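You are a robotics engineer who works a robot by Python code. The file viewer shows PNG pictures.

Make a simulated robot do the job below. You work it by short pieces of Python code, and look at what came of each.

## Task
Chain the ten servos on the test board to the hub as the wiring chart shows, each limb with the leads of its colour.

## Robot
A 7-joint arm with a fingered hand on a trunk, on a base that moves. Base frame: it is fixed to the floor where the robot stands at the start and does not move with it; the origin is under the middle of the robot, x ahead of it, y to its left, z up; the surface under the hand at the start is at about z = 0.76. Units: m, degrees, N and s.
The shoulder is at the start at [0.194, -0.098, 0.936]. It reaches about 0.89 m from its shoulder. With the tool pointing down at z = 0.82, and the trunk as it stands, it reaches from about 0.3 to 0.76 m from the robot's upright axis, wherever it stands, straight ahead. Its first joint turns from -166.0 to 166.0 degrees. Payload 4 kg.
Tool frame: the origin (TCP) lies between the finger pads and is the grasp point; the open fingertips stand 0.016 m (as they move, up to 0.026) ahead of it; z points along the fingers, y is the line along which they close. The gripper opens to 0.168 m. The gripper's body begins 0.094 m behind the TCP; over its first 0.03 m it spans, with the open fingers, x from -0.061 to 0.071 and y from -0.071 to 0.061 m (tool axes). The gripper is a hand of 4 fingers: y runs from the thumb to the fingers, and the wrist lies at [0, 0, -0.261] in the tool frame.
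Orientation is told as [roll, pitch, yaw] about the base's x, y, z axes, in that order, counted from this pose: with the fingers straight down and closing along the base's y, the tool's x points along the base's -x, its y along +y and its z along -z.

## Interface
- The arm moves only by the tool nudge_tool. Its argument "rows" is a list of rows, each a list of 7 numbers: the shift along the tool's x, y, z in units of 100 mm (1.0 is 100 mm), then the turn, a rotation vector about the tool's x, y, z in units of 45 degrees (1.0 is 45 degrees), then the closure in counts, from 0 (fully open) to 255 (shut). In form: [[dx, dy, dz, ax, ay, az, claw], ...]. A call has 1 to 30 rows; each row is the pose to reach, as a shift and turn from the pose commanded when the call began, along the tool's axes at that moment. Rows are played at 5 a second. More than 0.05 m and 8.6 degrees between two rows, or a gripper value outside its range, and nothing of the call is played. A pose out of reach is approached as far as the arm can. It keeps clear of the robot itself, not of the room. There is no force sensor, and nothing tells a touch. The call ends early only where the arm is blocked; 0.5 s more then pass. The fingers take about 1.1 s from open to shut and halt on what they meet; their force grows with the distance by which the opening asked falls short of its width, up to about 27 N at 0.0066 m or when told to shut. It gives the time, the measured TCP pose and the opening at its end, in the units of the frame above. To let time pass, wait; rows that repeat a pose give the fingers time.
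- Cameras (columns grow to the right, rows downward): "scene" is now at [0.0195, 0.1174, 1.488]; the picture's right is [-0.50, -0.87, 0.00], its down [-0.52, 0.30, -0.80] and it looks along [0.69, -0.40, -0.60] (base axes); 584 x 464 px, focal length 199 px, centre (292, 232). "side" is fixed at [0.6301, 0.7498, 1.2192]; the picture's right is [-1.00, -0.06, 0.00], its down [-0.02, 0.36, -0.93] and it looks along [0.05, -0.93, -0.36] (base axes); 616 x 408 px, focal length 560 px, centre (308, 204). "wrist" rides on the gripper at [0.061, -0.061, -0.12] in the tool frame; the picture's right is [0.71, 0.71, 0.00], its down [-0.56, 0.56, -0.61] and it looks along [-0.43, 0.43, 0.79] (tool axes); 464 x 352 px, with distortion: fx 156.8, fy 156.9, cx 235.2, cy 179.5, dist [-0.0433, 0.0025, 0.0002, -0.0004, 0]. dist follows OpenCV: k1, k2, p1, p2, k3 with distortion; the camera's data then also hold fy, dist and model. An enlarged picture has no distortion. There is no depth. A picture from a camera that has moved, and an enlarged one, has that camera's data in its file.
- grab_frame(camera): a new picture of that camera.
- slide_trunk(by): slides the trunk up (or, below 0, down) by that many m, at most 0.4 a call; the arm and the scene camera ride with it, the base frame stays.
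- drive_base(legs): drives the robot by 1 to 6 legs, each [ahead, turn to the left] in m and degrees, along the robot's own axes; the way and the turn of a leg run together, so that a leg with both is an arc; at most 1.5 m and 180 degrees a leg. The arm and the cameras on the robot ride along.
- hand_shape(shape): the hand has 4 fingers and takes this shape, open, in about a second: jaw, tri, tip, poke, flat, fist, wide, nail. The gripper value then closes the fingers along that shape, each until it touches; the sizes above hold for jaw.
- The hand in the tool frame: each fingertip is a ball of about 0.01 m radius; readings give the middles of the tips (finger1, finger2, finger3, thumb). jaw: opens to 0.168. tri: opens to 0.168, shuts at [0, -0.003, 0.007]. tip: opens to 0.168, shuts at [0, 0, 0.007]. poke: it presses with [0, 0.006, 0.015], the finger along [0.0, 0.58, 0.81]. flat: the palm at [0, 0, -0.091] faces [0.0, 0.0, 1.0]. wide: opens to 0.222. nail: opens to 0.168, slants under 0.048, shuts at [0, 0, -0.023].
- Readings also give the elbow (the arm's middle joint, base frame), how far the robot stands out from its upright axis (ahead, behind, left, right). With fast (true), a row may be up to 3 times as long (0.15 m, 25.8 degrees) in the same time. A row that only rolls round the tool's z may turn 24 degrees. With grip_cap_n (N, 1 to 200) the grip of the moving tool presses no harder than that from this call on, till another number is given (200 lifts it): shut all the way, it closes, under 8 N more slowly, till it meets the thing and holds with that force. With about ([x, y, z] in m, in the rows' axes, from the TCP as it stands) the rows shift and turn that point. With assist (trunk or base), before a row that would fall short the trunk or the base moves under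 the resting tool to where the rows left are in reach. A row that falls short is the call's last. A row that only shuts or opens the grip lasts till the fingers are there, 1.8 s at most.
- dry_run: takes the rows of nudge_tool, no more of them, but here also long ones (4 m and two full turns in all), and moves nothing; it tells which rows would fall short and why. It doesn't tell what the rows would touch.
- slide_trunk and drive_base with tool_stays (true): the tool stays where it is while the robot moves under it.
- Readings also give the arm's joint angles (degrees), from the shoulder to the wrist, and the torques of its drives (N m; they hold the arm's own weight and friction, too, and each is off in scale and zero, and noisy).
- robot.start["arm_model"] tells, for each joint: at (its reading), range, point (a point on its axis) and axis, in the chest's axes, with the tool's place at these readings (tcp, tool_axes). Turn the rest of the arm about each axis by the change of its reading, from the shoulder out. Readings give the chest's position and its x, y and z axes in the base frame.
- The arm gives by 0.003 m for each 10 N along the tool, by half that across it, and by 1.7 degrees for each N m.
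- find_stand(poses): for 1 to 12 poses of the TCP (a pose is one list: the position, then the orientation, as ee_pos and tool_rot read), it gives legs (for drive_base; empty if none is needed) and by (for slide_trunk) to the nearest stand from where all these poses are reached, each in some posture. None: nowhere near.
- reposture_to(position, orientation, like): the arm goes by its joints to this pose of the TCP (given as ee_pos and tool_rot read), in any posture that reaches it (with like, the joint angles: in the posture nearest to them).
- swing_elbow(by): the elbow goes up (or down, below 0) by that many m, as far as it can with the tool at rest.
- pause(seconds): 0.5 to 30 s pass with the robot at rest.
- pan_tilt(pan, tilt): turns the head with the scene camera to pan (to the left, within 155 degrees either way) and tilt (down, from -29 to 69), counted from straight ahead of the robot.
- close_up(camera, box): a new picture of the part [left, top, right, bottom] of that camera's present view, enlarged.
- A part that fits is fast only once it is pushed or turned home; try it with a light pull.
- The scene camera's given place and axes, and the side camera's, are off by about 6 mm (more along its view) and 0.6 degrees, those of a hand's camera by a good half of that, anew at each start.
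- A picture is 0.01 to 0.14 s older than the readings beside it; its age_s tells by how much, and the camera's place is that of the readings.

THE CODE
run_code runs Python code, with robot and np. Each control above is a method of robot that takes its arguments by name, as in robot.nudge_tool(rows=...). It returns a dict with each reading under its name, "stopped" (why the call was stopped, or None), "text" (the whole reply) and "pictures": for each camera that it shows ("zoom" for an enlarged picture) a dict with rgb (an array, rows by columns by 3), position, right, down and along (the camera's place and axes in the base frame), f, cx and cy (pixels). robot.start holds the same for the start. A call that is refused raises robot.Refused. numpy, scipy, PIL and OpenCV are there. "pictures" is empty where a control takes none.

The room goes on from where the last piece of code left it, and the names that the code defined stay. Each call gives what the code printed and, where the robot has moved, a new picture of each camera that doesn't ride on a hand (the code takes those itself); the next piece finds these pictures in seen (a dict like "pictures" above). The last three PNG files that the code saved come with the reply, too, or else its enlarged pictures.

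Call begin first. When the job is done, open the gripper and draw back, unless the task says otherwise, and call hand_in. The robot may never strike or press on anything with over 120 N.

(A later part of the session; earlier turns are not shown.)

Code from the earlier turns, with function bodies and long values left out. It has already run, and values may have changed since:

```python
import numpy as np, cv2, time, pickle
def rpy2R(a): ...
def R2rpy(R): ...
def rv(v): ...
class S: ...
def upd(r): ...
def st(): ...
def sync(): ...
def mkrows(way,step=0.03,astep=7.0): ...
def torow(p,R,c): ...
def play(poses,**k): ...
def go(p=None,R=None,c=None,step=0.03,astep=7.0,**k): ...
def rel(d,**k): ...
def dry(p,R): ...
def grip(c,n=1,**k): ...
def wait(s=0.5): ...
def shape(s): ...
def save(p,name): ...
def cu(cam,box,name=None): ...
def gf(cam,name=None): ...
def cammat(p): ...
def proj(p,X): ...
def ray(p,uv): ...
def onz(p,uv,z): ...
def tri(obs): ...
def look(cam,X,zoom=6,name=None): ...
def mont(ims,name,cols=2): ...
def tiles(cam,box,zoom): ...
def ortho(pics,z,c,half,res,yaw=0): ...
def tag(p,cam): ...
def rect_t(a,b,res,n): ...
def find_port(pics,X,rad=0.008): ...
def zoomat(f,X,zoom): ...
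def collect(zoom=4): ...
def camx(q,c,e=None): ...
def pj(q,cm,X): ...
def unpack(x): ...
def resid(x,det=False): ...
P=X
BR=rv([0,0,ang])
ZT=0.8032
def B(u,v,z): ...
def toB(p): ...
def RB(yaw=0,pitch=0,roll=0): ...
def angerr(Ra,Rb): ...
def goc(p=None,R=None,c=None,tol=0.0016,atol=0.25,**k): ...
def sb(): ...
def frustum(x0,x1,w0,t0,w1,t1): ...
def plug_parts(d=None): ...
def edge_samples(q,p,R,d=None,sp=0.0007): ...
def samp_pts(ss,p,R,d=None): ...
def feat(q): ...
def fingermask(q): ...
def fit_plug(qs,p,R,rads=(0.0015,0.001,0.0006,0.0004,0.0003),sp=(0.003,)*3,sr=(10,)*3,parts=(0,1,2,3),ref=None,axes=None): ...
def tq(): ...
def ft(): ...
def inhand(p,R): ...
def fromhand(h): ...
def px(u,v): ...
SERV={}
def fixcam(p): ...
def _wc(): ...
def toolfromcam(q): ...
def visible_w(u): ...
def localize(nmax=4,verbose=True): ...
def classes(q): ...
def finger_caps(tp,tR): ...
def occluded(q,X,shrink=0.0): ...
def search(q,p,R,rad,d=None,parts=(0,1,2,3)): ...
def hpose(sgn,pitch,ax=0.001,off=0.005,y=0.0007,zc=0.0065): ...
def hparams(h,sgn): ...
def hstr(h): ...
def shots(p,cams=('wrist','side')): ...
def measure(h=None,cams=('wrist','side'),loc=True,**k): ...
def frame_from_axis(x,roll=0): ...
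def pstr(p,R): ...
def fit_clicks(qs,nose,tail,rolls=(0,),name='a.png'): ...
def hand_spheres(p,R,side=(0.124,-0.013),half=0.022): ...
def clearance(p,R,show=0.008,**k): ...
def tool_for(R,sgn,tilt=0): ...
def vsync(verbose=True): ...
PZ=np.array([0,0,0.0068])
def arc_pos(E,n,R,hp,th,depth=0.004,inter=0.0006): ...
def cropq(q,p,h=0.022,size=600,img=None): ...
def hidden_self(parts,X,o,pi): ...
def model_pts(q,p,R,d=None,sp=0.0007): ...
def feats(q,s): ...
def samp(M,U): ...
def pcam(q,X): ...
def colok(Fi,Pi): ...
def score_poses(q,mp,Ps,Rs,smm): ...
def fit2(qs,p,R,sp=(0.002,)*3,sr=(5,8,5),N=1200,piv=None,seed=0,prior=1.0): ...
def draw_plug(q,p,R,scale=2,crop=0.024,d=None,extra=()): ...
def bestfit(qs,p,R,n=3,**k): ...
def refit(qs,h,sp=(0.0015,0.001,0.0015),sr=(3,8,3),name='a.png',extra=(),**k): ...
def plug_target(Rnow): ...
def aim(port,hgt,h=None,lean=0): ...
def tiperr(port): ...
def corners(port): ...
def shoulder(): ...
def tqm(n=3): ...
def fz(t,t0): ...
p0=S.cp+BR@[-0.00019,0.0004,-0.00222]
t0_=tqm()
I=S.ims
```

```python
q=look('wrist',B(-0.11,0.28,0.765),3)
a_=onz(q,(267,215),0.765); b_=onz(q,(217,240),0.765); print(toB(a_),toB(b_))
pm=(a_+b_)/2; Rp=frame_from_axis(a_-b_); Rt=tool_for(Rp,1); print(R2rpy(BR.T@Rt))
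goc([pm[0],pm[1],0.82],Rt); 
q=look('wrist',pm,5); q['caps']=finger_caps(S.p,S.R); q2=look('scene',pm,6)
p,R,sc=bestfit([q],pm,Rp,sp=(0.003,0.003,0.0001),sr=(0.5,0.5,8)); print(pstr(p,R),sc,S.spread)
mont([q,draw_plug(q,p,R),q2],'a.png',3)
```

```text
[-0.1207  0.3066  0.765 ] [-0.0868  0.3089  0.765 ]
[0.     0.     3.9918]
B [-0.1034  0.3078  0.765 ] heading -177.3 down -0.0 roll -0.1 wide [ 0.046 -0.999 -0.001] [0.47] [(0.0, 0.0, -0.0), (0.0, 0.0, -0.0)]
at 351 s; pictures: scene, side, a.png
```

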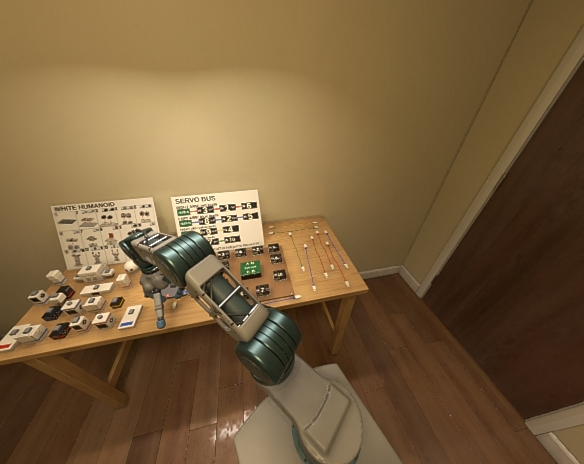

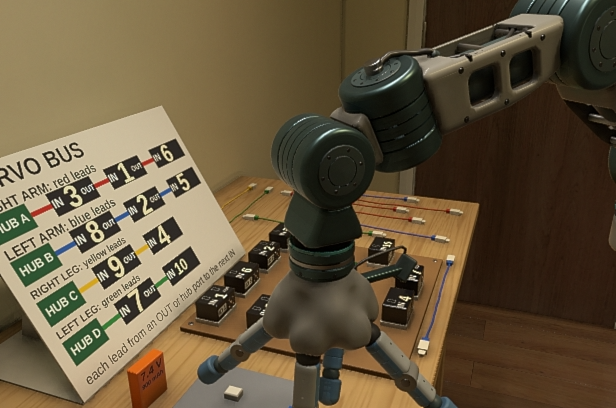

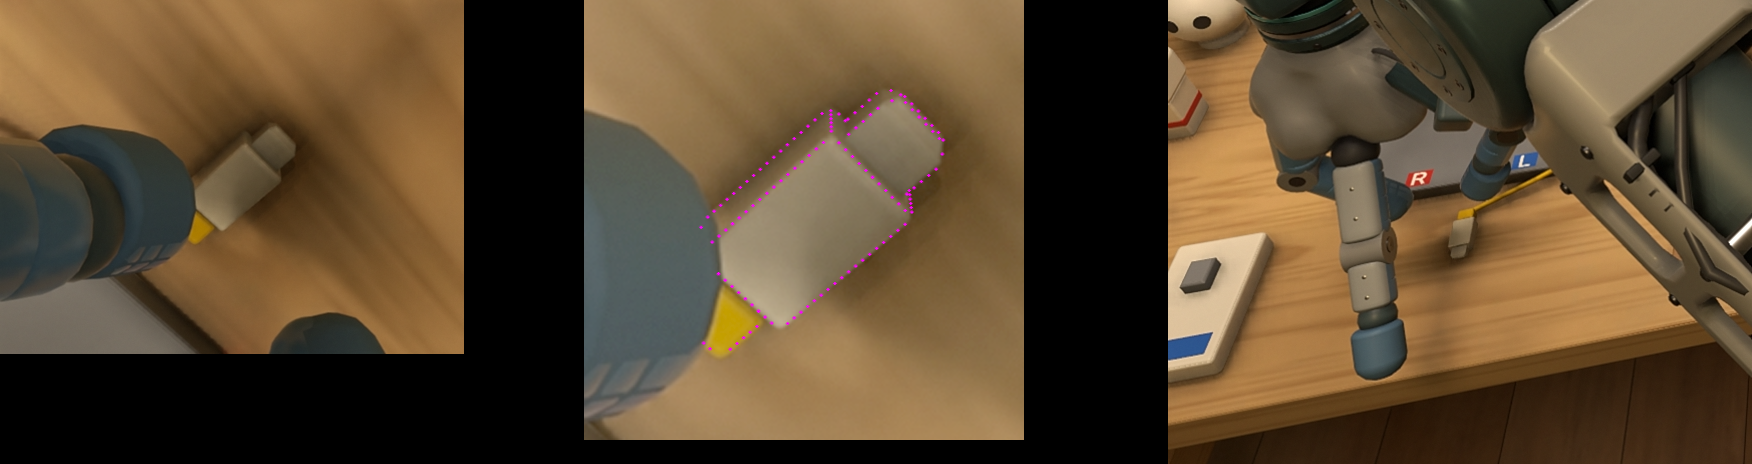

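```python
lib12=r'''
def pick_flat(p,R,sgn=1,ax=0.0045,tilt=0,zs=0.761,c=218,Fp=5.0):
    S.sgn=sgn; Rt=tool_for(R,sgn,tilt)
    def tcp(p,R,dz): g=p-R[:,0]*ax; g[2]=zs+0.0097+dz; return g-Rt@PZ
    goc(tcp(p,R,0.014),Rt,c=c,step=0.012); S.corr=None
    q=look('wrist',p,5); S.p,S.R=toolfromcam(q); q['caps']=finger_caps(S.p,S.R); S.cp=S.p.copy()
    p,R,sc=bestfit([q],p,R,n=2,sp=(0.002,0.002,0.0001),sr=(0.5,0.5,4)); print('seen',pstr(p,R),sc,S.spread); I=[draw_plug(q,p,R)]
    if sc[0]<0.3: mont(I,'a.png'); raise RuntimeError('poor fit')
    Rt=tool_for(R,sgn,tilt); go(tcp(p,R,0.002),Rt,step=0.004); t0=tqm(2)
    for dz in np.arange(-0.001,-0.0046,-0.0008):
        go(tcp(p,R,dz),step=0.002); F=fz(tqm(1),t0)
        if F>Fp: break
    print('down',round(dz,4),F,ft())
    grip(255,grip_cap_n=3); wait(0.5); print(ft()); g=S.cp.copy()
    play([(g+[0,0,d],Rt,255) for d in (0.001,0.002,0.003,0.004,0.006,0.009,0.013,0.018)]); wait(0.5); print(ft())
    S.h=hpose(sgn,-tilt,ax,0.0062,0); S.p,S.R=toolfromcam(gf('wrist'))
    refit(shots(fromhand(S.h)[0],('wrist',)),S.h,sp=(0.0015,0.0006,0.001),sr=(4,4,3),n=2); mont(I+S.ims,'a.png')
    return S.r['grip_width']>0.005
'''
open('lib12.py','w').write(lib12); exec(lib12)
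pick_flat(p,R,1,tilt=3)
```

```text
seen B [-0.1036  0.3077  0.765 ] heading -176.8 down 0.2 roll 0.0 wide [ 0.056 -0.998  0.   ] [0.5] [(0.0, 0.0, -0.0)]
down -0.0018 7.6 w=23.7 f2=[-0.1 22.   7.1] th=[ -0.3 -21.2   7.4] side=[124.2 -13.6] z=0.7779 tq=[-19.21, -4.14]
w=9.4 f2=[ 0.  14.3  6.6] th=[ -0.5 -14.    5.8] side=[118.6  -7.2] z=0.7773 tq=[-19.67, -3.58]
w=6.4 f2=[ 0.  14.3  6.6] th=[ -0.2 -13.6   6.6] side=[112.3  -2.5] z=0.7922 tq=[-23.21, -5.16]
{'pitch': -2.0, 'ax': 0.0055, 'off': 0.0068, 'y': -0.0003} skew 0.0 roll 2.6 [0.45] [(0.1, 0.0, -0.0)]
at 360 s; pictures: scene, side, a.png
```

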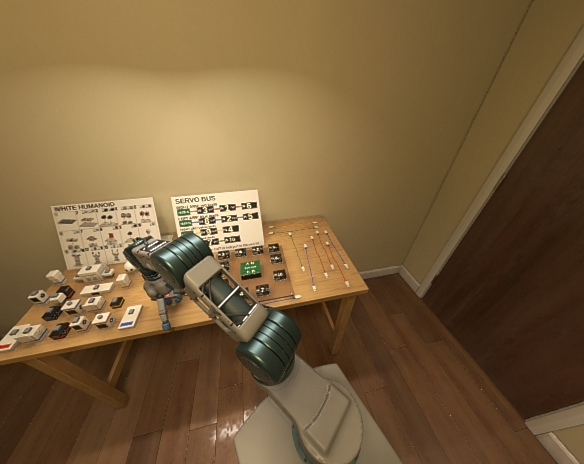

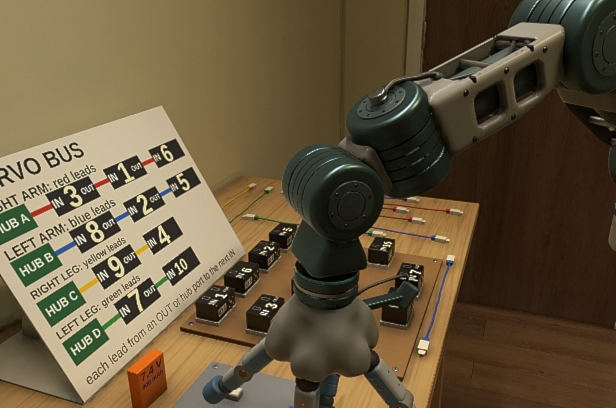

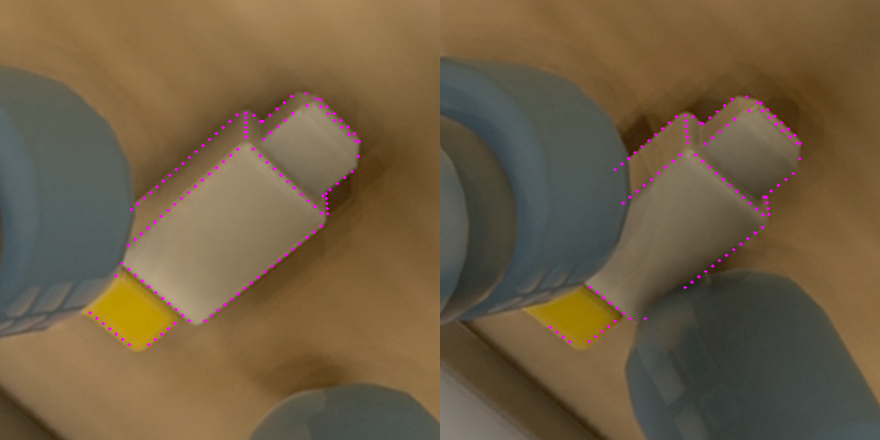

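```python
lib13=r'''
def corner(name,su,sv):
    b=SERV[name]; return B(b[1] if su>0 else b[0],b[3] if sv>0 else b[2],ZT),BR@np.array([su,sv,0])/np.sqrt(2)
def Rhead(d,sgn=1,tilt=0): return tool_for(frame_from_axis(np.array(d,float)),sgn,tilt)
def deepen_pos(Cn,d,Rt,off,a=0.0005,y=0):
    """TCP with the pinch axis a behind the apex (d: outward) and the plug's underside on the top"""
    return Cn-d*a+np.array([0,0,0.004+off])-Rt@np.array([0,y,0.0065])
'''
open('lib13.py','w').write(lib13); exec(lib13)
Cn,d=corner('4',-1,1); Rt=Rhead(d); print(R2rpy(BR.T@Rt)); pd=deepen_pos(Cn,d,Rt,0.0068)
print(toB(pd),clearance(deepen_pos(Cn,d,Rt,0),Rt,side=(0.112,-0.003),half=0.014))
go(B(-0.11,0.28,0.835),step=0.006); go(B(-0.14,0.16,0.84),RB(-30),step=0.008,astep=4); goc(pd+[0,0,0.005],Rt,step=0.006,astep=4); vsync()
h=measure(loc=False); print(ft())
```

```text
[  0.   0. -45.]
[-0.1434  0.0688  0.8205] {'pinch+1/s4': np.float64(0.7), 'pinch-1/s4': np.float64(0.7)}
loc ['i4', 'i9', 'C'] d [-0.04  0.22  0.29] sig [0.12 0.18 0.2 ] res 0.6 tcp-cmd [-1.05  0.26  0.68]
{'pitch': -2.1, 'ax': 0.0052, 'off': 0.008, 'y': -0.0002} skew 0.2 roll 1.7 [0.46, 0.34] [(0.0, 0.0, -0.0), (0.0, 0.0, -0.0)]
w=6.1 f2=[ 0.  14.3  6.6] th=[ -0.2 -13.6   6.6] side=[112.3  -2.5] z=0.8262 tq=[-13.23, -4.4]
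at 372 s; pictures: scene, side, a.png
```

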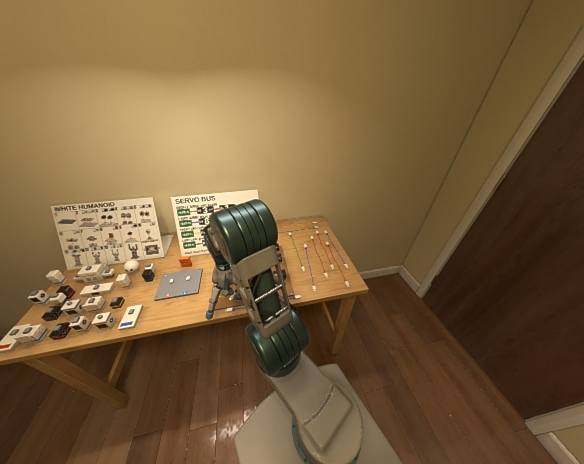

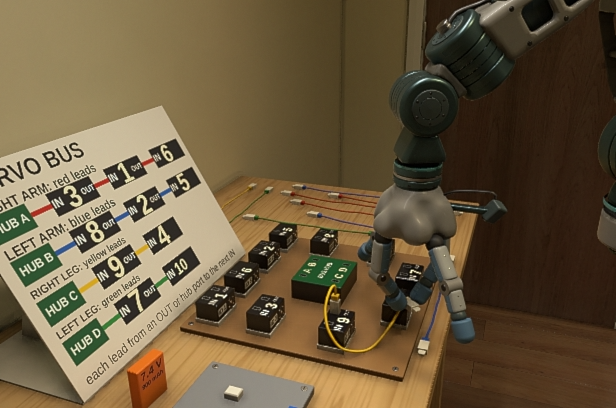

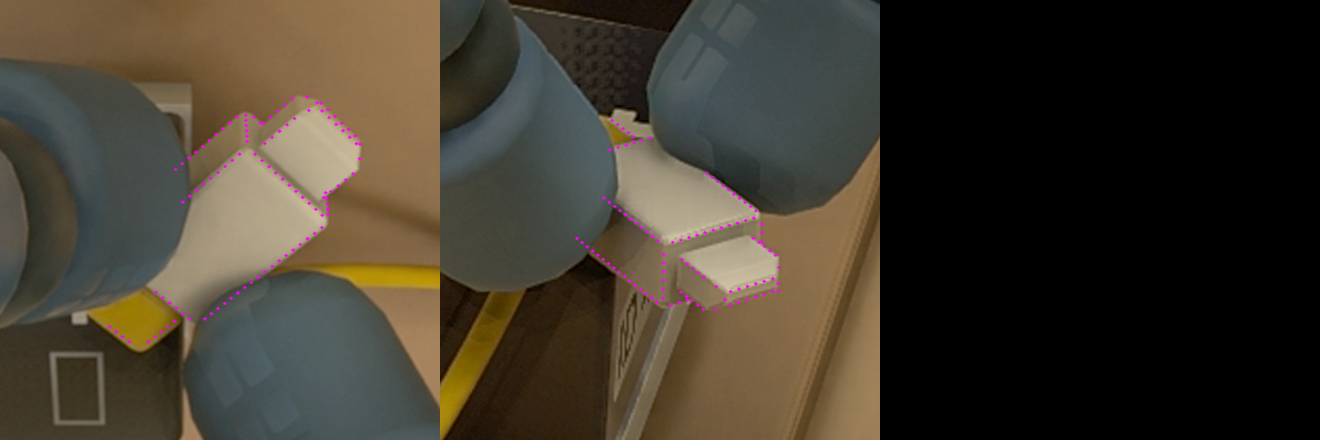

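```python
hp=hparams(h,1); t0_=tqm(2); I=[]
for off in (0.008,0.006,0.004,0.002,0.0,-0.001):
    go(deepen_pos(Cn,d,Rt,off,y=hp['y']),step=0.001); t=tqm(1); print(off,fz(t,t0_),ft())
    if off in (0.004,-0.001):
        h=measure(hpose(1,0,hp['ax'],max(off,0)+0.0005,hp['y']),sr=(5,12,4)); I+=S.ims
    if fz(t,t0_)>12: break
mont(I,'a.png')
```

```text
0.008 -0.2 w=6.1 f2=[ 0.  14.3  6.6] th=[ -0.2 -13.6   6.6] side=[112.3  -2.5] z=0.8229 tq=[-13.01, -4.28]
0.006 3.0 w=6.4 f2=[ 0.  14.3  6.6] th=[ -0.2 -13.6   6.6] side=[112.3  -2.5] z=0.8219 tq=[-12.35, -4.15]
0.004 6.4 w=6.3 f2=[ 0.2 12.8  7.3] th=[ -0.2 -13.6   6.6] side=[112.3  -2.5] z=0.8206 tq=[-10.72, -3.13]
loc ['i4', 'i9', 'C'] d [-0.34  0.24 -0.37] sig [0.11 0.17 0.19] res 0.7 tcp-cmd [-0.16  0.39  2.88]
{'pitch': 1.2, 'ax': 0.0054, 'off': 0.0065, 'y': -0.0002} skew -0.2 roll 1.4 [0.5, 0.4] [(0.0, 0.1, -0.0), (0.0, 0.0, -0.0)]
0.002 8.2 w=6.7 f2=[ 0.2 12.8  7.3] th=[  0.9 -14.    6.7] side=[112.3  -2.5] z=0.8198 tq=[-9.6, -3.05]
0.0 5.0 w=6.3 f2=[ 0.2 12.8  7.3] th=[  0.9 -14.    6.7] side=[112.3  -2.5] z=0.8170 tq=[-11.41, -3.25]
-0.001 7.4 w=6.2 f2=[ 0.2 12.8  7.3] th=[  0.9 -14.    6.7] side=[112.3  -2.5] z=0.8155 tq=[-10.26, -2.72]
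loc ['i4'] d [ 0.14 -0.96  0.32] sig [0.43 0.26 0.55] res 0.1 tcp-cmd [0.06 1.08 3.51]
{'pitch': 6.2, 'ax': 0.0066, 'off': 0.0022, 'y': -0.0003} skew -1.0 roll 1.0 [0.52, 0.44] [(0.0, 0.1, -0.0), (0.0, 0.1, -0.0)]
at 380 s; pictures: scene, side, a.png
```

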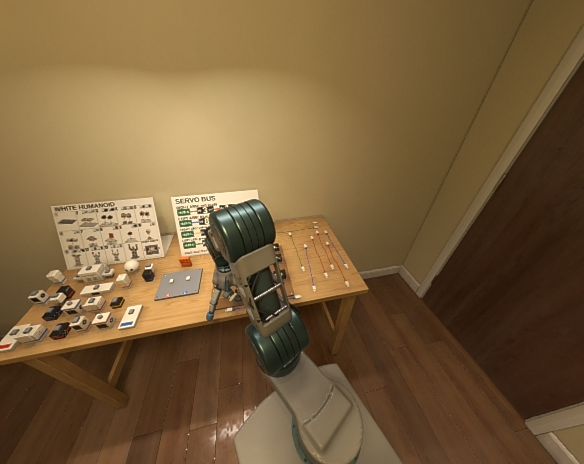

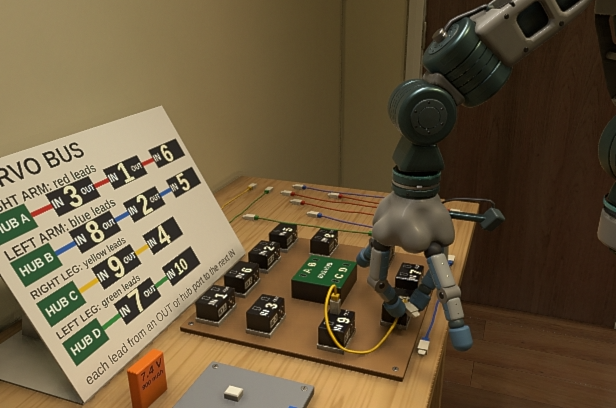

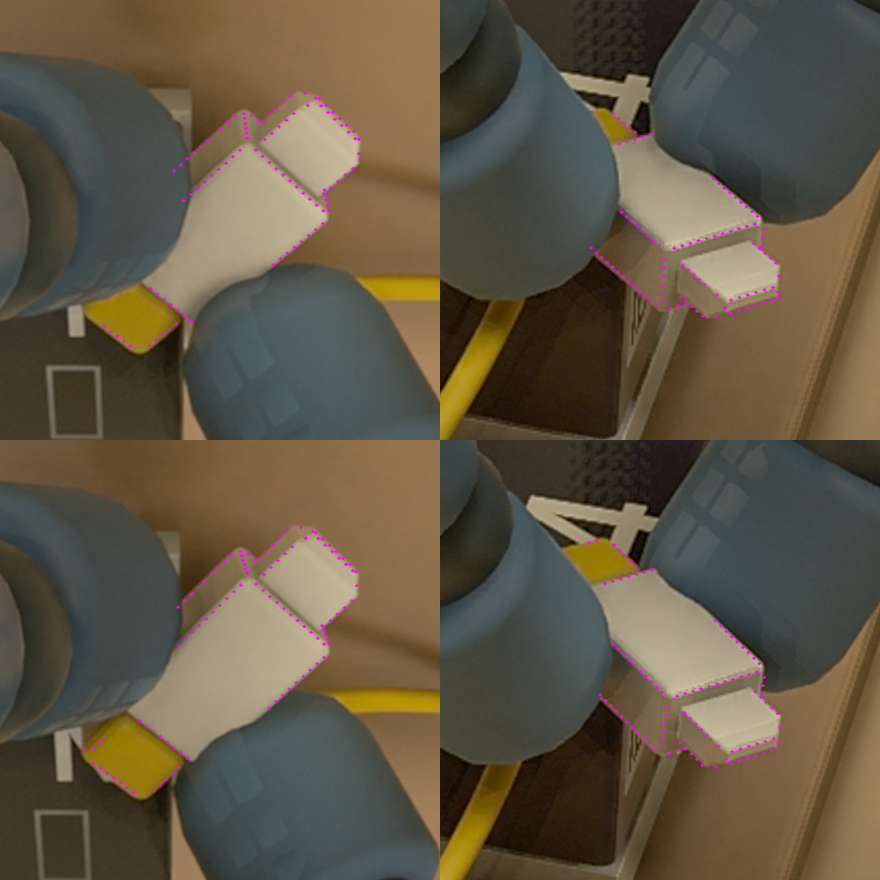

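```python
for off in (-0.002,-0.003,-0.004):
    go(deepen_pos(Cn,d,Rt,off,y=hp['y']),step=0.001); t=tqm(1); print(off,fz(t,t0_),ft())
    if fz(t,t0_)>11: break
h=measure(sr=(5,12,4),sp=(0.0015,0.001,0.002)); I=S.ims
go(S.cp+[0,0,0.018],step=0.003); wait(0.5); print(ft()); vsync()
h=measure(loc=False); mont(I+S.ims,'a.png')
```

```text
-0.002 10.0 w=6.9 f2=[ 0.2 12.8  7.3] th=[  0.9 -14.    6.7] side=[112.3  -2.5] z=0.8154 tq=[-9.64, -2.52]
-0.003 10.6 w=6.6 f2=[-0.5 12.8  6.4] th=[  0.9 -14.    6.7] side=[112.3  -2.5] z=0.8149 tq=[-9.31, -2.88]
-0.004 13.1 w=7.0 f2=[-0.5 11.9  6.3] th=[  0.9 -14.    6.7] side=[112.3  -2.5] z=0.8139 tq=[-8.71, -2.0]
loc ['i4'] d [-0.03  0.13 -0.06] sig [0.38 0.23 0.47] res 0.0 tcp-cmd [0.77 1.15 4.06]
{'pitch': 5.1, 'ax': 0.0068, 'off': -0.0003, 'y': -0.0009} skew -1.1 roll 1.3 [0.52, 0.44] [(0.0, 0.1, -0.1), (0.0, 0.1, -0.6)]
w=6.3 f2=[ 0.6 13.   6.5] th=[  0.9 -14.    6.7] side=[112.3  -2.5] z=0.8267 tq=[-13.21, -4.47]
loc ['i4', 'i9', 'C'] d [ 1.02  0.56 -0.74] sig [0.14 0.2  0.25] res 1.0 tcp-cmd [ 0.62 -0.6  -0.5 ]
{'pitch': 5.3, 'ax': 0.007, 'off': 0.0007, 'y': -0.0005} skew -0.9 roll 3.7 [0.51, 0.42] [(0.0, 0.1, -0.0), (0.0, 0.1, -1.1)]
at 385 s; pictures: scene, side, a.png
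```

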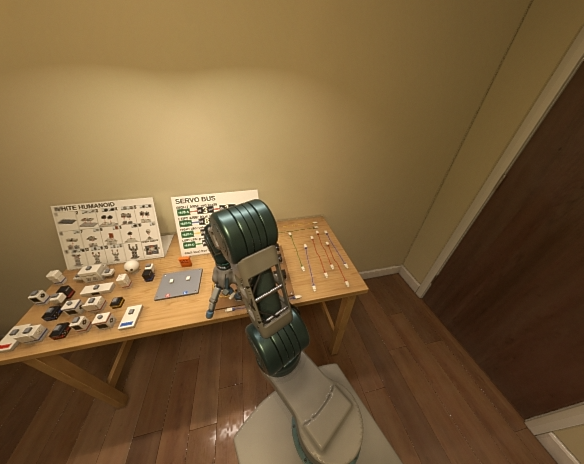

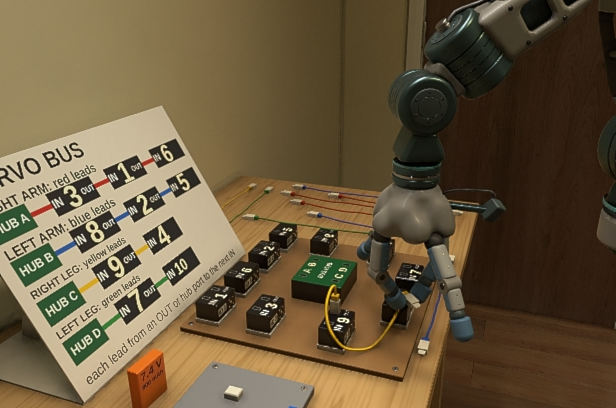

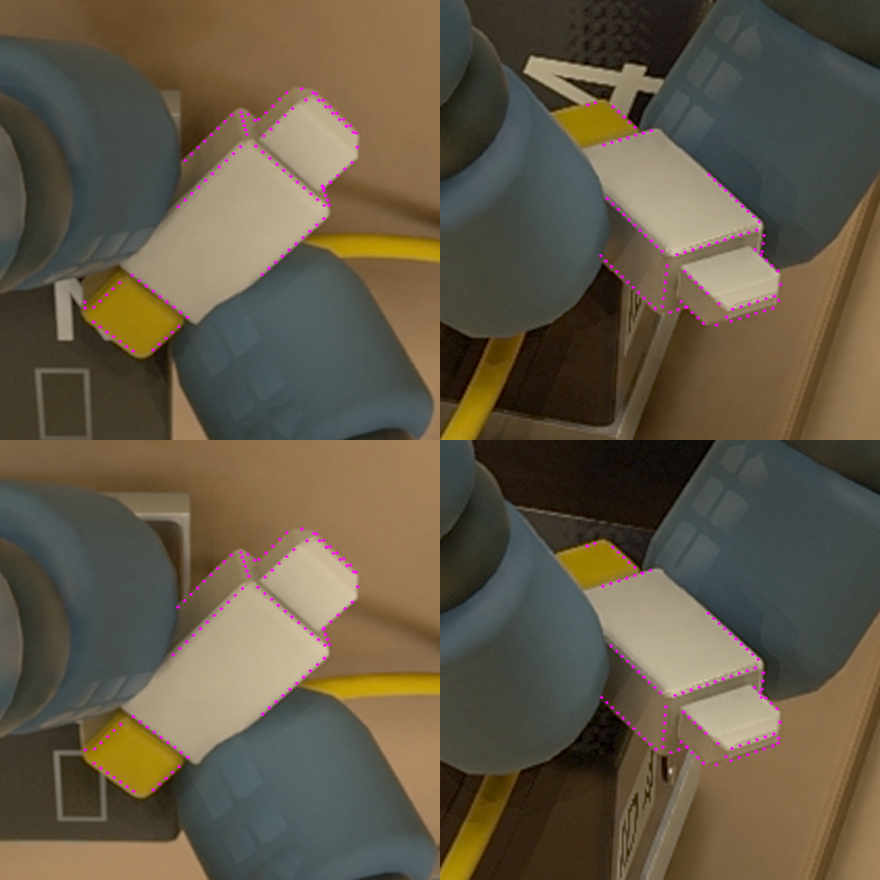

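```python
lib14=r'''
def wall(name,side,t):
    """top-edge point and inward normal; side: 'L','R','N'(near),'F'(far); t: place along the edge (board coordinate)"""
    b=SERV[name]
    return {'L':(B(t,b[3],ZT),BR@[0,-1,0]),'R':(B(t,b[2],ZT),BR@[0,1,0]),'N':(B(b[0],t,ZT),BR@[1,0,0]),'F':(B(b[1],t,ZT),BR@[-1,0,0])}[side]
'''
open('lib14.py','w').write(lib14); exec(lib14)
hp=hparams(h,1); E,n=wall('4','L',-0.127); Rt=Rhead(n,1,0)
p0=arc_pos(E,n,Rt,hp,hp['pitch'],depth=0.003); print(toB(p0),clearance(p0,Rt,side=(0.112,-0.003),half=0.014))
go(B(-0.135,0.09,0.84),step=0.006); goc(p0-n*0.004+[0,0,0.02],Rt,step=0.006,astep=5); go(p0-n*0.004+[0,0,0.002],step=0.004); wait(0.5); vsync(); h=measure(loc=False); print(ft())
cu('side',[250,200,560,408],'b.png');
```

```text
[-0.1275  0.0924  0.8088] {'side+1/s7': np.float64(-1.9)}
loc ['i4', 'i7'] d [-1.05  0.17 -0.4 ] sig [0.13 0.17 0.09] res 0.3 tcp-cmd [ 0.04  1.05 -0.1 ]
{'pitch': 1.9, 'ax': 0.0071, 'off': 0.0006, 'y': -0.0008} skew -1.7 roll 1.2 [0.49, 0.45] [(0.0, 0.1, -0.0), (0.1, 0.3, -0.1)]
w=6.3 f2=[ 0.6 13.   6.5] th=[  0.9 -14.    6.7] side=[112.3  -2.5] z=0.8107 tq=[-16.2, -4.39]
at 395 s; pictures: scene, side, a.png, b.png
```

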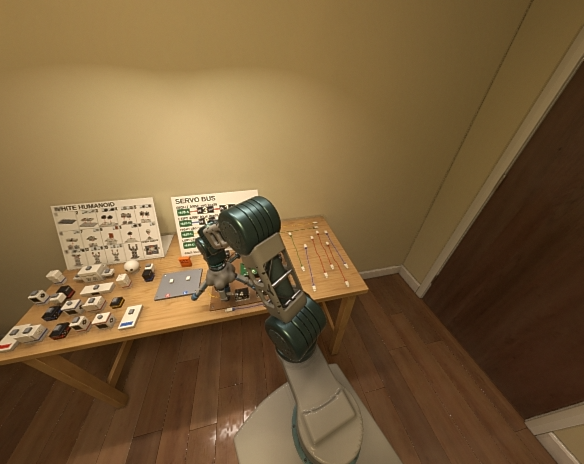

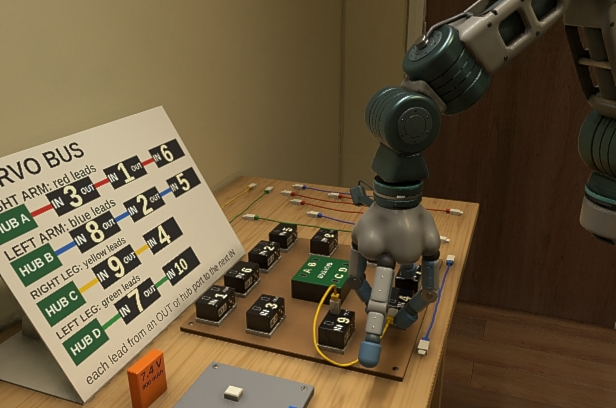

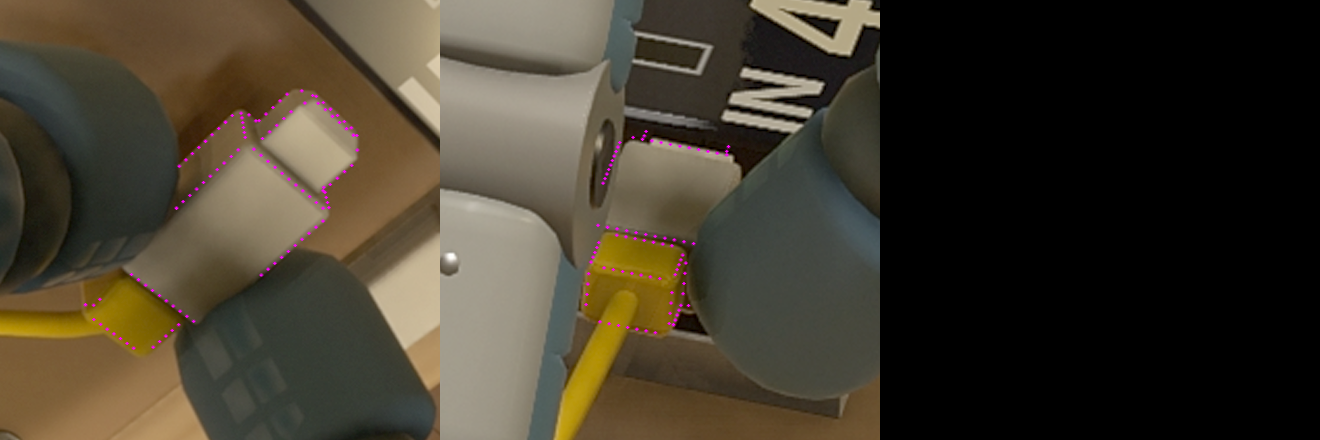

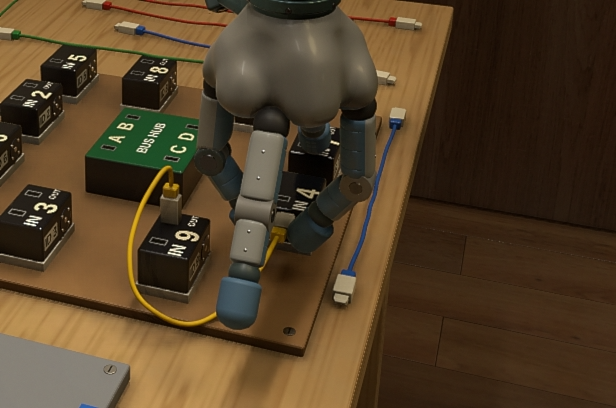

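```python
hp=hparams(h,1); Rt=Rhead(n,1,-1)
p0=arc_pos(E,n,Rt,hp,1,depth=0.003,inter=-0.002); go(p0,Rt,step=0.002); t0_=tqm(1)
go(arc_pos(E,n,Rt,hp,1,depth=0.003,inter=0.002),step=0.001); t=tqm(1); print((t-t0_).round(2),ft())
play([(arc_pos(E,n,Rt,hp,t,depth=0.003,inter=0.0022),Rt,255) for t in (3,6,9,12,15,19,23,27,31)]); t=tqm(1); print((t-t0_).round(2),ft())
h=measure(hpose(1,25,hp['ax']-0.001,hp['off'],hp['y']),sr=(3,14,3))
```

```text
[ 0.8   0.54  1.28  0.43  0.39  0.54 -0.01] w=6.3 f2=[ 0.6 13.   6.5] th=[  0.9 -14.    6.7] side=[112.3  -2.5] z=0.8070 tq=[-15.88, -3.83]
[ 0.29 -0.02  1.11  0.08  0.16  0.17 -0.01] w=5.9 f2=[ 0.6 13.   6.5] th=[  0.3 -13.4   6.9] side=[112.3  -2.5] z=0.8201 tq=[-15.78, -4.48]
loc ['i4', 'i7', 'o7'] d [ 0.08 -0.17 -0.67] sig [0.14 0.16 0.09] res 2.4 tcp-cmd [-0.67  0.09  0.26]
{'pitch': 31.1, 'ax': 0.0049, 'off': 0.0007, 'y': -0.0004} skew -1.3 roll 0.3 [0.45, 0.35] [(0.0, 0.2, -0.0), (0.0, 0.1, -0.3)]
at 400 s; pictures: scene, side, a.png
```

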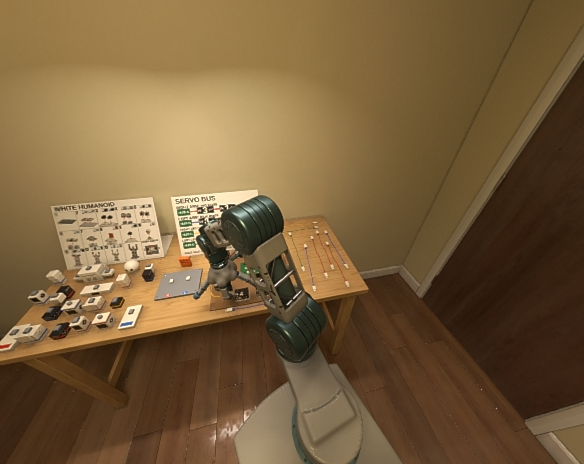

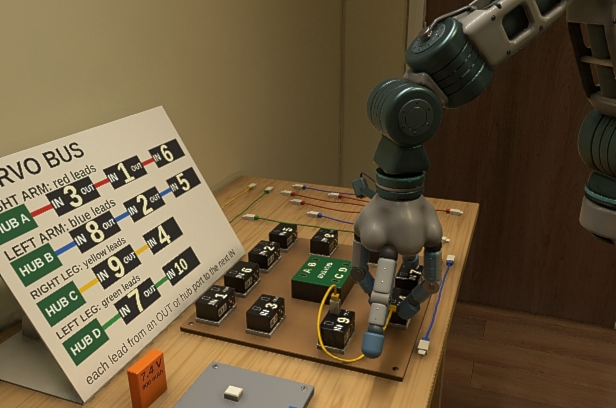

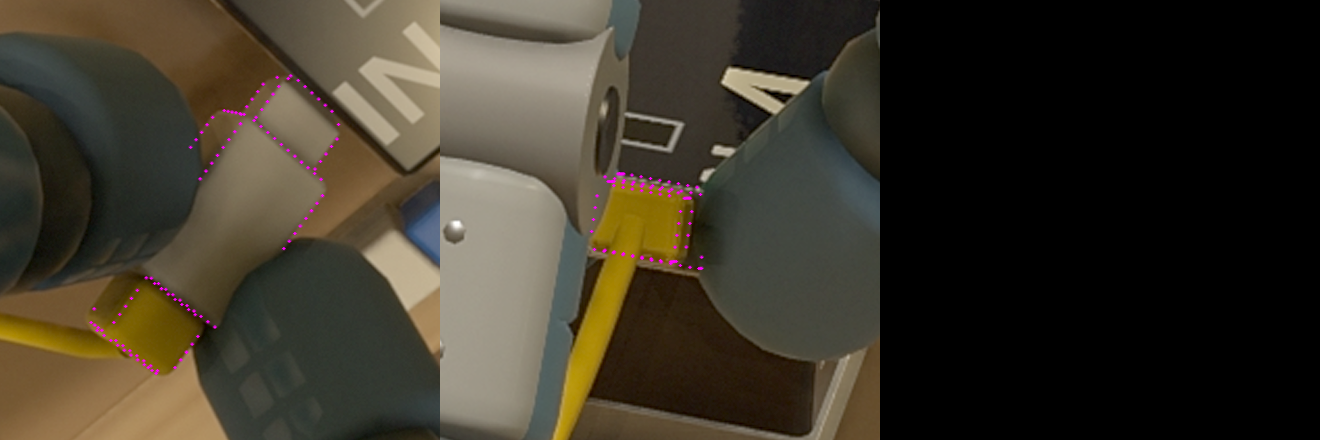

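```python
hp=hparams(h,1); Rt=Rhead(n,1,0)
play([(arc_pos(E,n,Rt,hp,t,depth=0.004,inter=0.0004),Rt,255) for t in (36,42,48,54,60,66,72,78,84,89,93,97)]); wait(0.5); print(ft())
h=measure(hpose(1,95,hp['ax']-0.0005,hp['off']+0.001,hp['y']),sr=(3,8,3)); I=S.ims
go(S.cp-n*0.005,step=0.002); grip(255,grip_cap_n=10); go(S.cp+[0,0,0.009],step=0.003); wait(0.5); print(ft()); vsync()
h=measure(loc=False); mont(I+S.ims,'a.png')
```

```text
w=5.9 f2=[ 0.6 13.   6.5] th=[  0.3 -13.4   6.9] side=[112.3  -2.5] z=0.8285 tq=[-14.54, -4.55]
loc ['C', 'i7', 'i4', 'o7'] d [ 1.72  0.03 -0.17] sig [0.15 0.13 0.05] res 0.5 tcp-cmd [-0.25  1.01  0.28]
{'pitch': 91.2, 'ax': 0.0051, 'off': 0.0019, 'y': -0.0002} skew -0.9 roll -1.4 [0.41, 0.31] [(0.0, 0.3, -0.0), (0.0, 0.1, -0.1)]
w=6.1 f2=[-0.4 12.2  7.5] th=[ -0.1 -11.4   7. ] side=[98.1  4.7] z=0.8360 tq=[-14.51, -4.77]
loc ['C', 'i4', 'i7', 'o7', 'o3', 'i3'] d [0.38 0.35 0.15] sig [0.09 0.12 0.03] res 2.1 tcp-cmd [-0.16 -0.17 -0.21]
{'pitch': 86.2, 'ax': 0.0043, 'off': 0.0017, 'y': 0.0002} skew -0.7 roll -3.8 [0.37, 0.3] [(1.0, 3.1, -1.6), (0.9, 2.6, -1.8)]
at 406 s; pictures: scene, side, a.png
```

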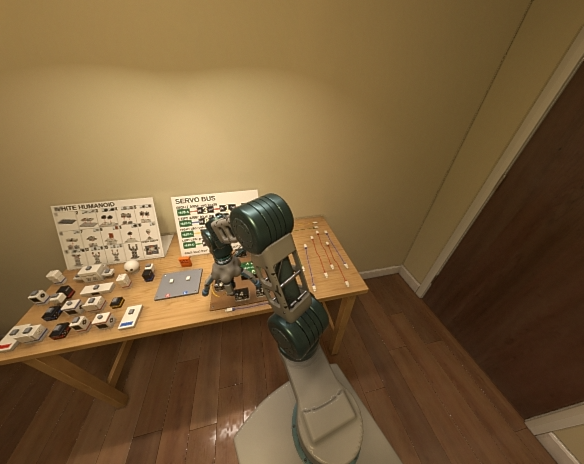

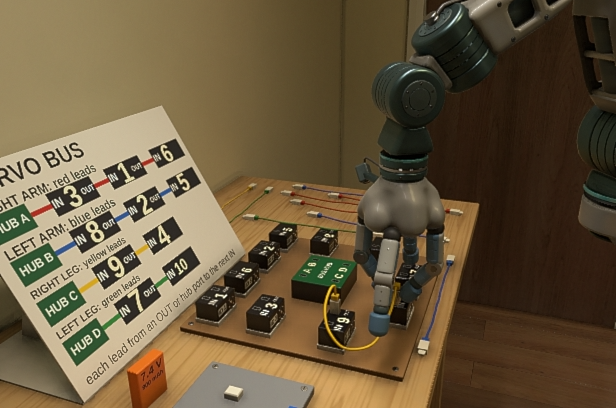

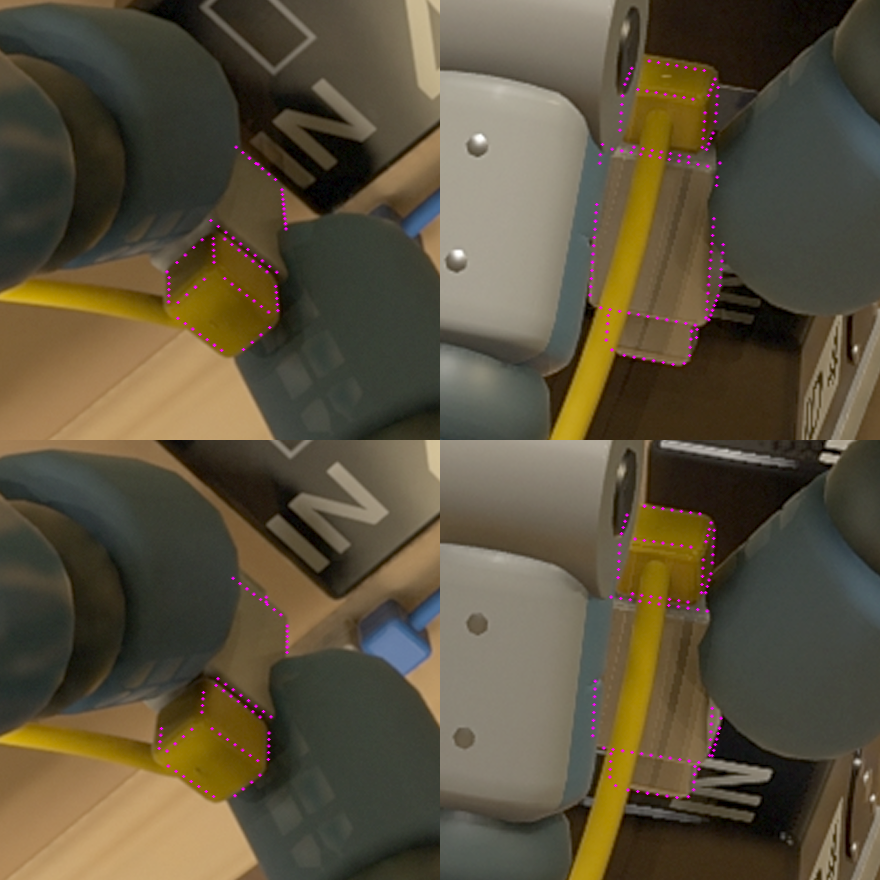

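```python
lib15=r'''
def finger_caps(tp,tR):
    f=np.array(S.r['fingertips']); out=[]
    for i,s in((1,1),(3,-1)):
        d=np.array([0,s*0.57,-0.82]); t=f[i]
        out+=[(t,0.0098),(t+d*0.006,0.0118),(t+d*0.011,0.0128),(t+d*0.016,0.0128),(t+d*0.026,0.009),(t+d*0.036,0.0105),(t+d*0.046,0.0105),(t+d*0.06,0.013)]
    for i,s in((0,1),(2,-1)):
        t=f[i]; b=np.array([s*0.035,0,-0.105]); e=(b-t); L=np.linalg.norm(e); e/=L; nn=np.array([-e[2]*s,0,e[0]*s])
        k=t+e*L*0.46+nn*np.sqrt(max(0,0.066**2-(L/2)**2))*0.8
        for a in np.linspace(0,1,9): out+=[(t+(k-t)*a,0.012 if 0<a<0.35 else 0.0098),(k+(b-k)*a,0.0105)]
    return [(tp+tR@c,r) for c,r in out]
def hover(port,hgt=0.002,lean=0,**k):
    pt,Rt=aim(port,hgt,lean=lean); c=clearance(pt-[0,0,hgt+0.0075],Rt,side=(0.097,0.004),half=0.013,show=0.004); print('rot',R2rpy(BR.T@Rt).round(1),c)
    assert all(v>-1.5 for v in c.values()),'no room'
    if np.linalg.norm((pt-S.cp)[:2])>0.002:
        z=max(pt[2]+0.002,S.cp[2]); go(np.r_[S.cp[:2],z],step=0.004); go(np.r_[pt[:2],z],Rt,step=0.006,astep=4)
    go(pt,Rt,step=0.003); wait(0.5); vsync()
    measure(loc=False,extra=corners(port),**k); return tiperr(port)
'''
open('lib15.py','w').write(lib15); exec(lib15)
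hover('i4',n=5)
```

```text
rot [ 0.7 -3.8 86.2] {'side+1/s7': np.float64(-0.7), 'pinch+1/s4': np.float64(4.0), 'pinch-1/s4': np.float64(3.9)}
loc ['C', 'i7', 'o7', 'o3', 'i3'] d [-0.27  0.17  0.01] sig [0.11 0.12 0.06] res 2.7 tcp-cmd [ 0.65 -0.06  0.28]
{'pitch': 83.4, 'ax': 0.0043, 'off': 0.0018, 'y': -0.0004} skew -0.5 roll -1.3 [0.4, 0.31] [(0.0, 0.1, -0.0), (0.0, 0.1, -0.0), (0.0, 0.1, -0.0), (0.0, 0.1, -0.0)]
  i4: tip du 0.96 dv -0.99 dz 2.22 mm; tilt about u -2.7 v 0.5 yaw -2.4
at 409 s; pictures: scene, side, a.png
```

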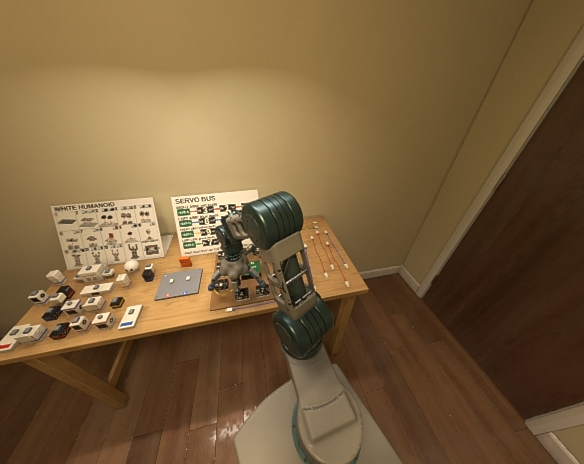

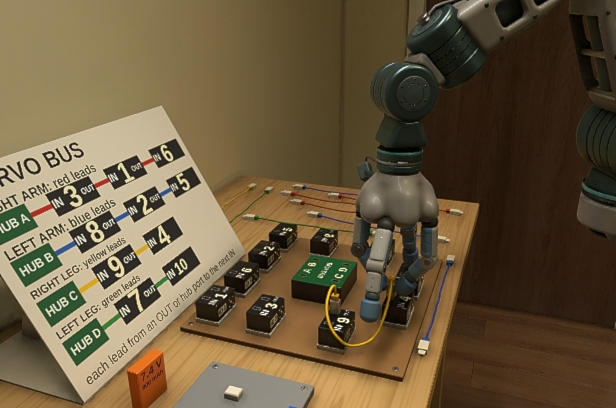

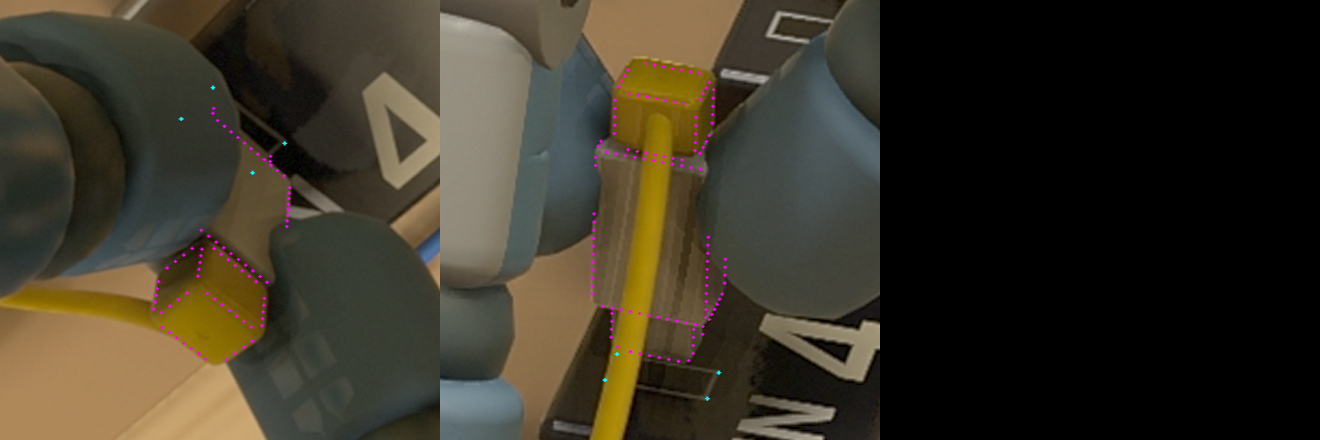

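```python
lib16=r'''
def insert(port,lean=0.0,Fmax=15.5,dmax=0.0135):
    h=S.h; pt,Rt=aim(port,0,lean=lean); Rp=Rt@h[1]; piv=pt+Rt@np.array([0,0,0.0065]); tip=P[port]
    Rv=plug_target(Rp)@Rp.T; lat=(tip+Rv@(piv-tip))-piv; lat[2]=0
    go(pt+[0,0,0.0015],Rt,step=0.001,astep=2); t0=tqm(2); log=[]; Fp=0; ok=False
    for d in (0.002,0.004,0.006,0.008,0.009,0.010,0.011,0.012,0.013,0.014,0.015):
        if d>dmax+1e-6: break
        go(pt+lat*min(1,max(0,(d-0.002)/0.004))-[0,0,d],step=0.001); F=fz(tqm(1),t0); log.append((int(round(d*1e3)),F,round(float(pt[2]-S.p[2])*1e3,1)))
        if F>Fmax: break
        if ok: break
        if d>=0.009 and F<Fp-1.2: ok=True
        Fp=max(F,Fp)
    print('push',log); S.ins=(pt,lat,t0,d)
    hh=(h[0]-h[1][:,0]*0.0015,h[1]); localize(verbose=False)
    measure(hh,loc=False,extra=corners(port),sp=(0.002,0.001,0.0015)); e,a=tiperr(port); return e[2]<-6.5
def release(port,up=0.04,c=222):
    pt,lat,t0,d=S.ins; log=[]; z=S.cp.copy(); zero=None
    for dz in np.arange(0.002,0.0101,0.001):
        go(z+[0,0,dz],step=0.001); F=fz(tqm(1),t0); log.append(F)
        if zero is None and F<1: zero=S.cp.copy()
        if F<-2.8: break
    I=S.ims; localize(verbose=False); q=shots(S.pl[0]); p,R,sc=bestfit(q,*S.pl,n=2,sp=(0.0015,0.0005,0.0005),sr=(2,2,2)); S.pl=(p,R); print('pull',log,sc); e,a=tiperr(port)
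    mont(I+[draw_plug(x,p,R,extra=corners(port)) for x in q],'a.png',4)
    if e[2]>-6.4: print('NOT HOME'); return False
    go(zero if zero is not None else z+[0,0,0.004],step=0.001); grip(c); wait(0.5); S.used.add(port)
    if up: go(S.cp+[0,0,up],step=0.005)
    return True
'''
open('lib16.py','w').write(lib16); exec(lib16)
go(S.cp+[0,0,0.002],RB(88.5)@rv([0,0,0]),step=0.002,astep=2); wait(0.5); vsync()
ok=insert('i4',lean=0.6); print(ok)
```

```text
loc ['C', 'i7', 'o3', 'i3'] d [-0.23  0.53  0.08] sig [0.11 0.14 0.06] res 1.1 tcp-cmd [-0.08  0.63  0.13]
push [(2, 2.1, 0.6), (4, 5.8, 2.1), (6, 8.1, 3.4), (8, 11.0, 4.0), (9, 13.5, 4.4), (10, 10.0, 5.3), (11, 10.0, 8.7)]
{'pitch': 87.9, 'ax': 0.0028, 'off': 0.0018, 'y': -0.0011} skew 1.5 roll -2.4 [0.42, 0.28] [(0.0, 0.2, -0.1), (0.0, 0.2, -0.1)]
  i4: tip du 0.03 dv -0.08 dz -7.00 mm; tilt about u 0.7 v 1.6 yaw 1.3
True
at 422 s; pictures: scene, side, a.png
```

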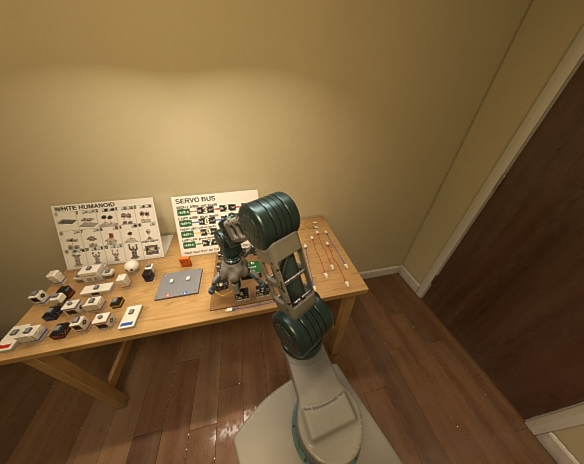

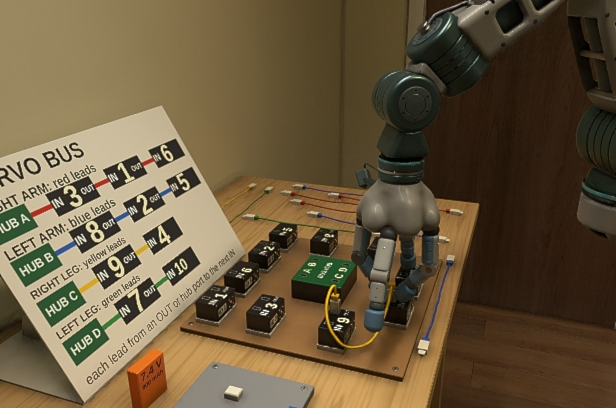

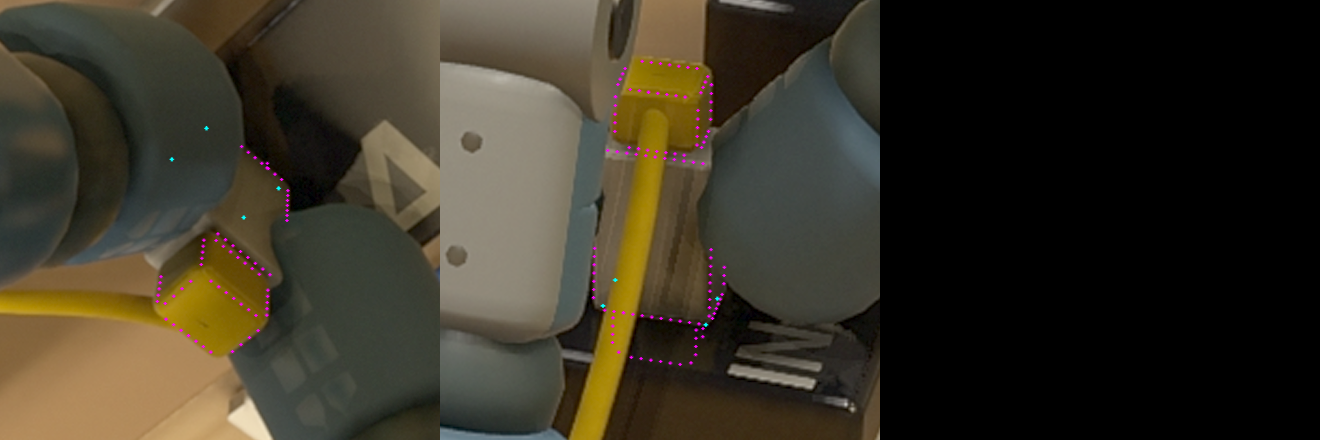

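```python
print(release('i4')); go(S.cp+[0,0,0.09],step=0.015); goc(B(-0.12,-0.1,0.98),RB(0))
cu('side',[250,200,560,408],'b.png'); cu('scene',[190,225,310,320],'c.png');
```

```text
pull [5.7, 2.4, 2.9, -0.9, -3.8] [0.38, 0.33]
  i4: tip du -0.18 dv 0.19 dz -6.81 mm; tilt about u 0.4 v -2.1 yaw 1.8
True
at 435 s; pictures: scene, side, a.png, b.png, c.png
```

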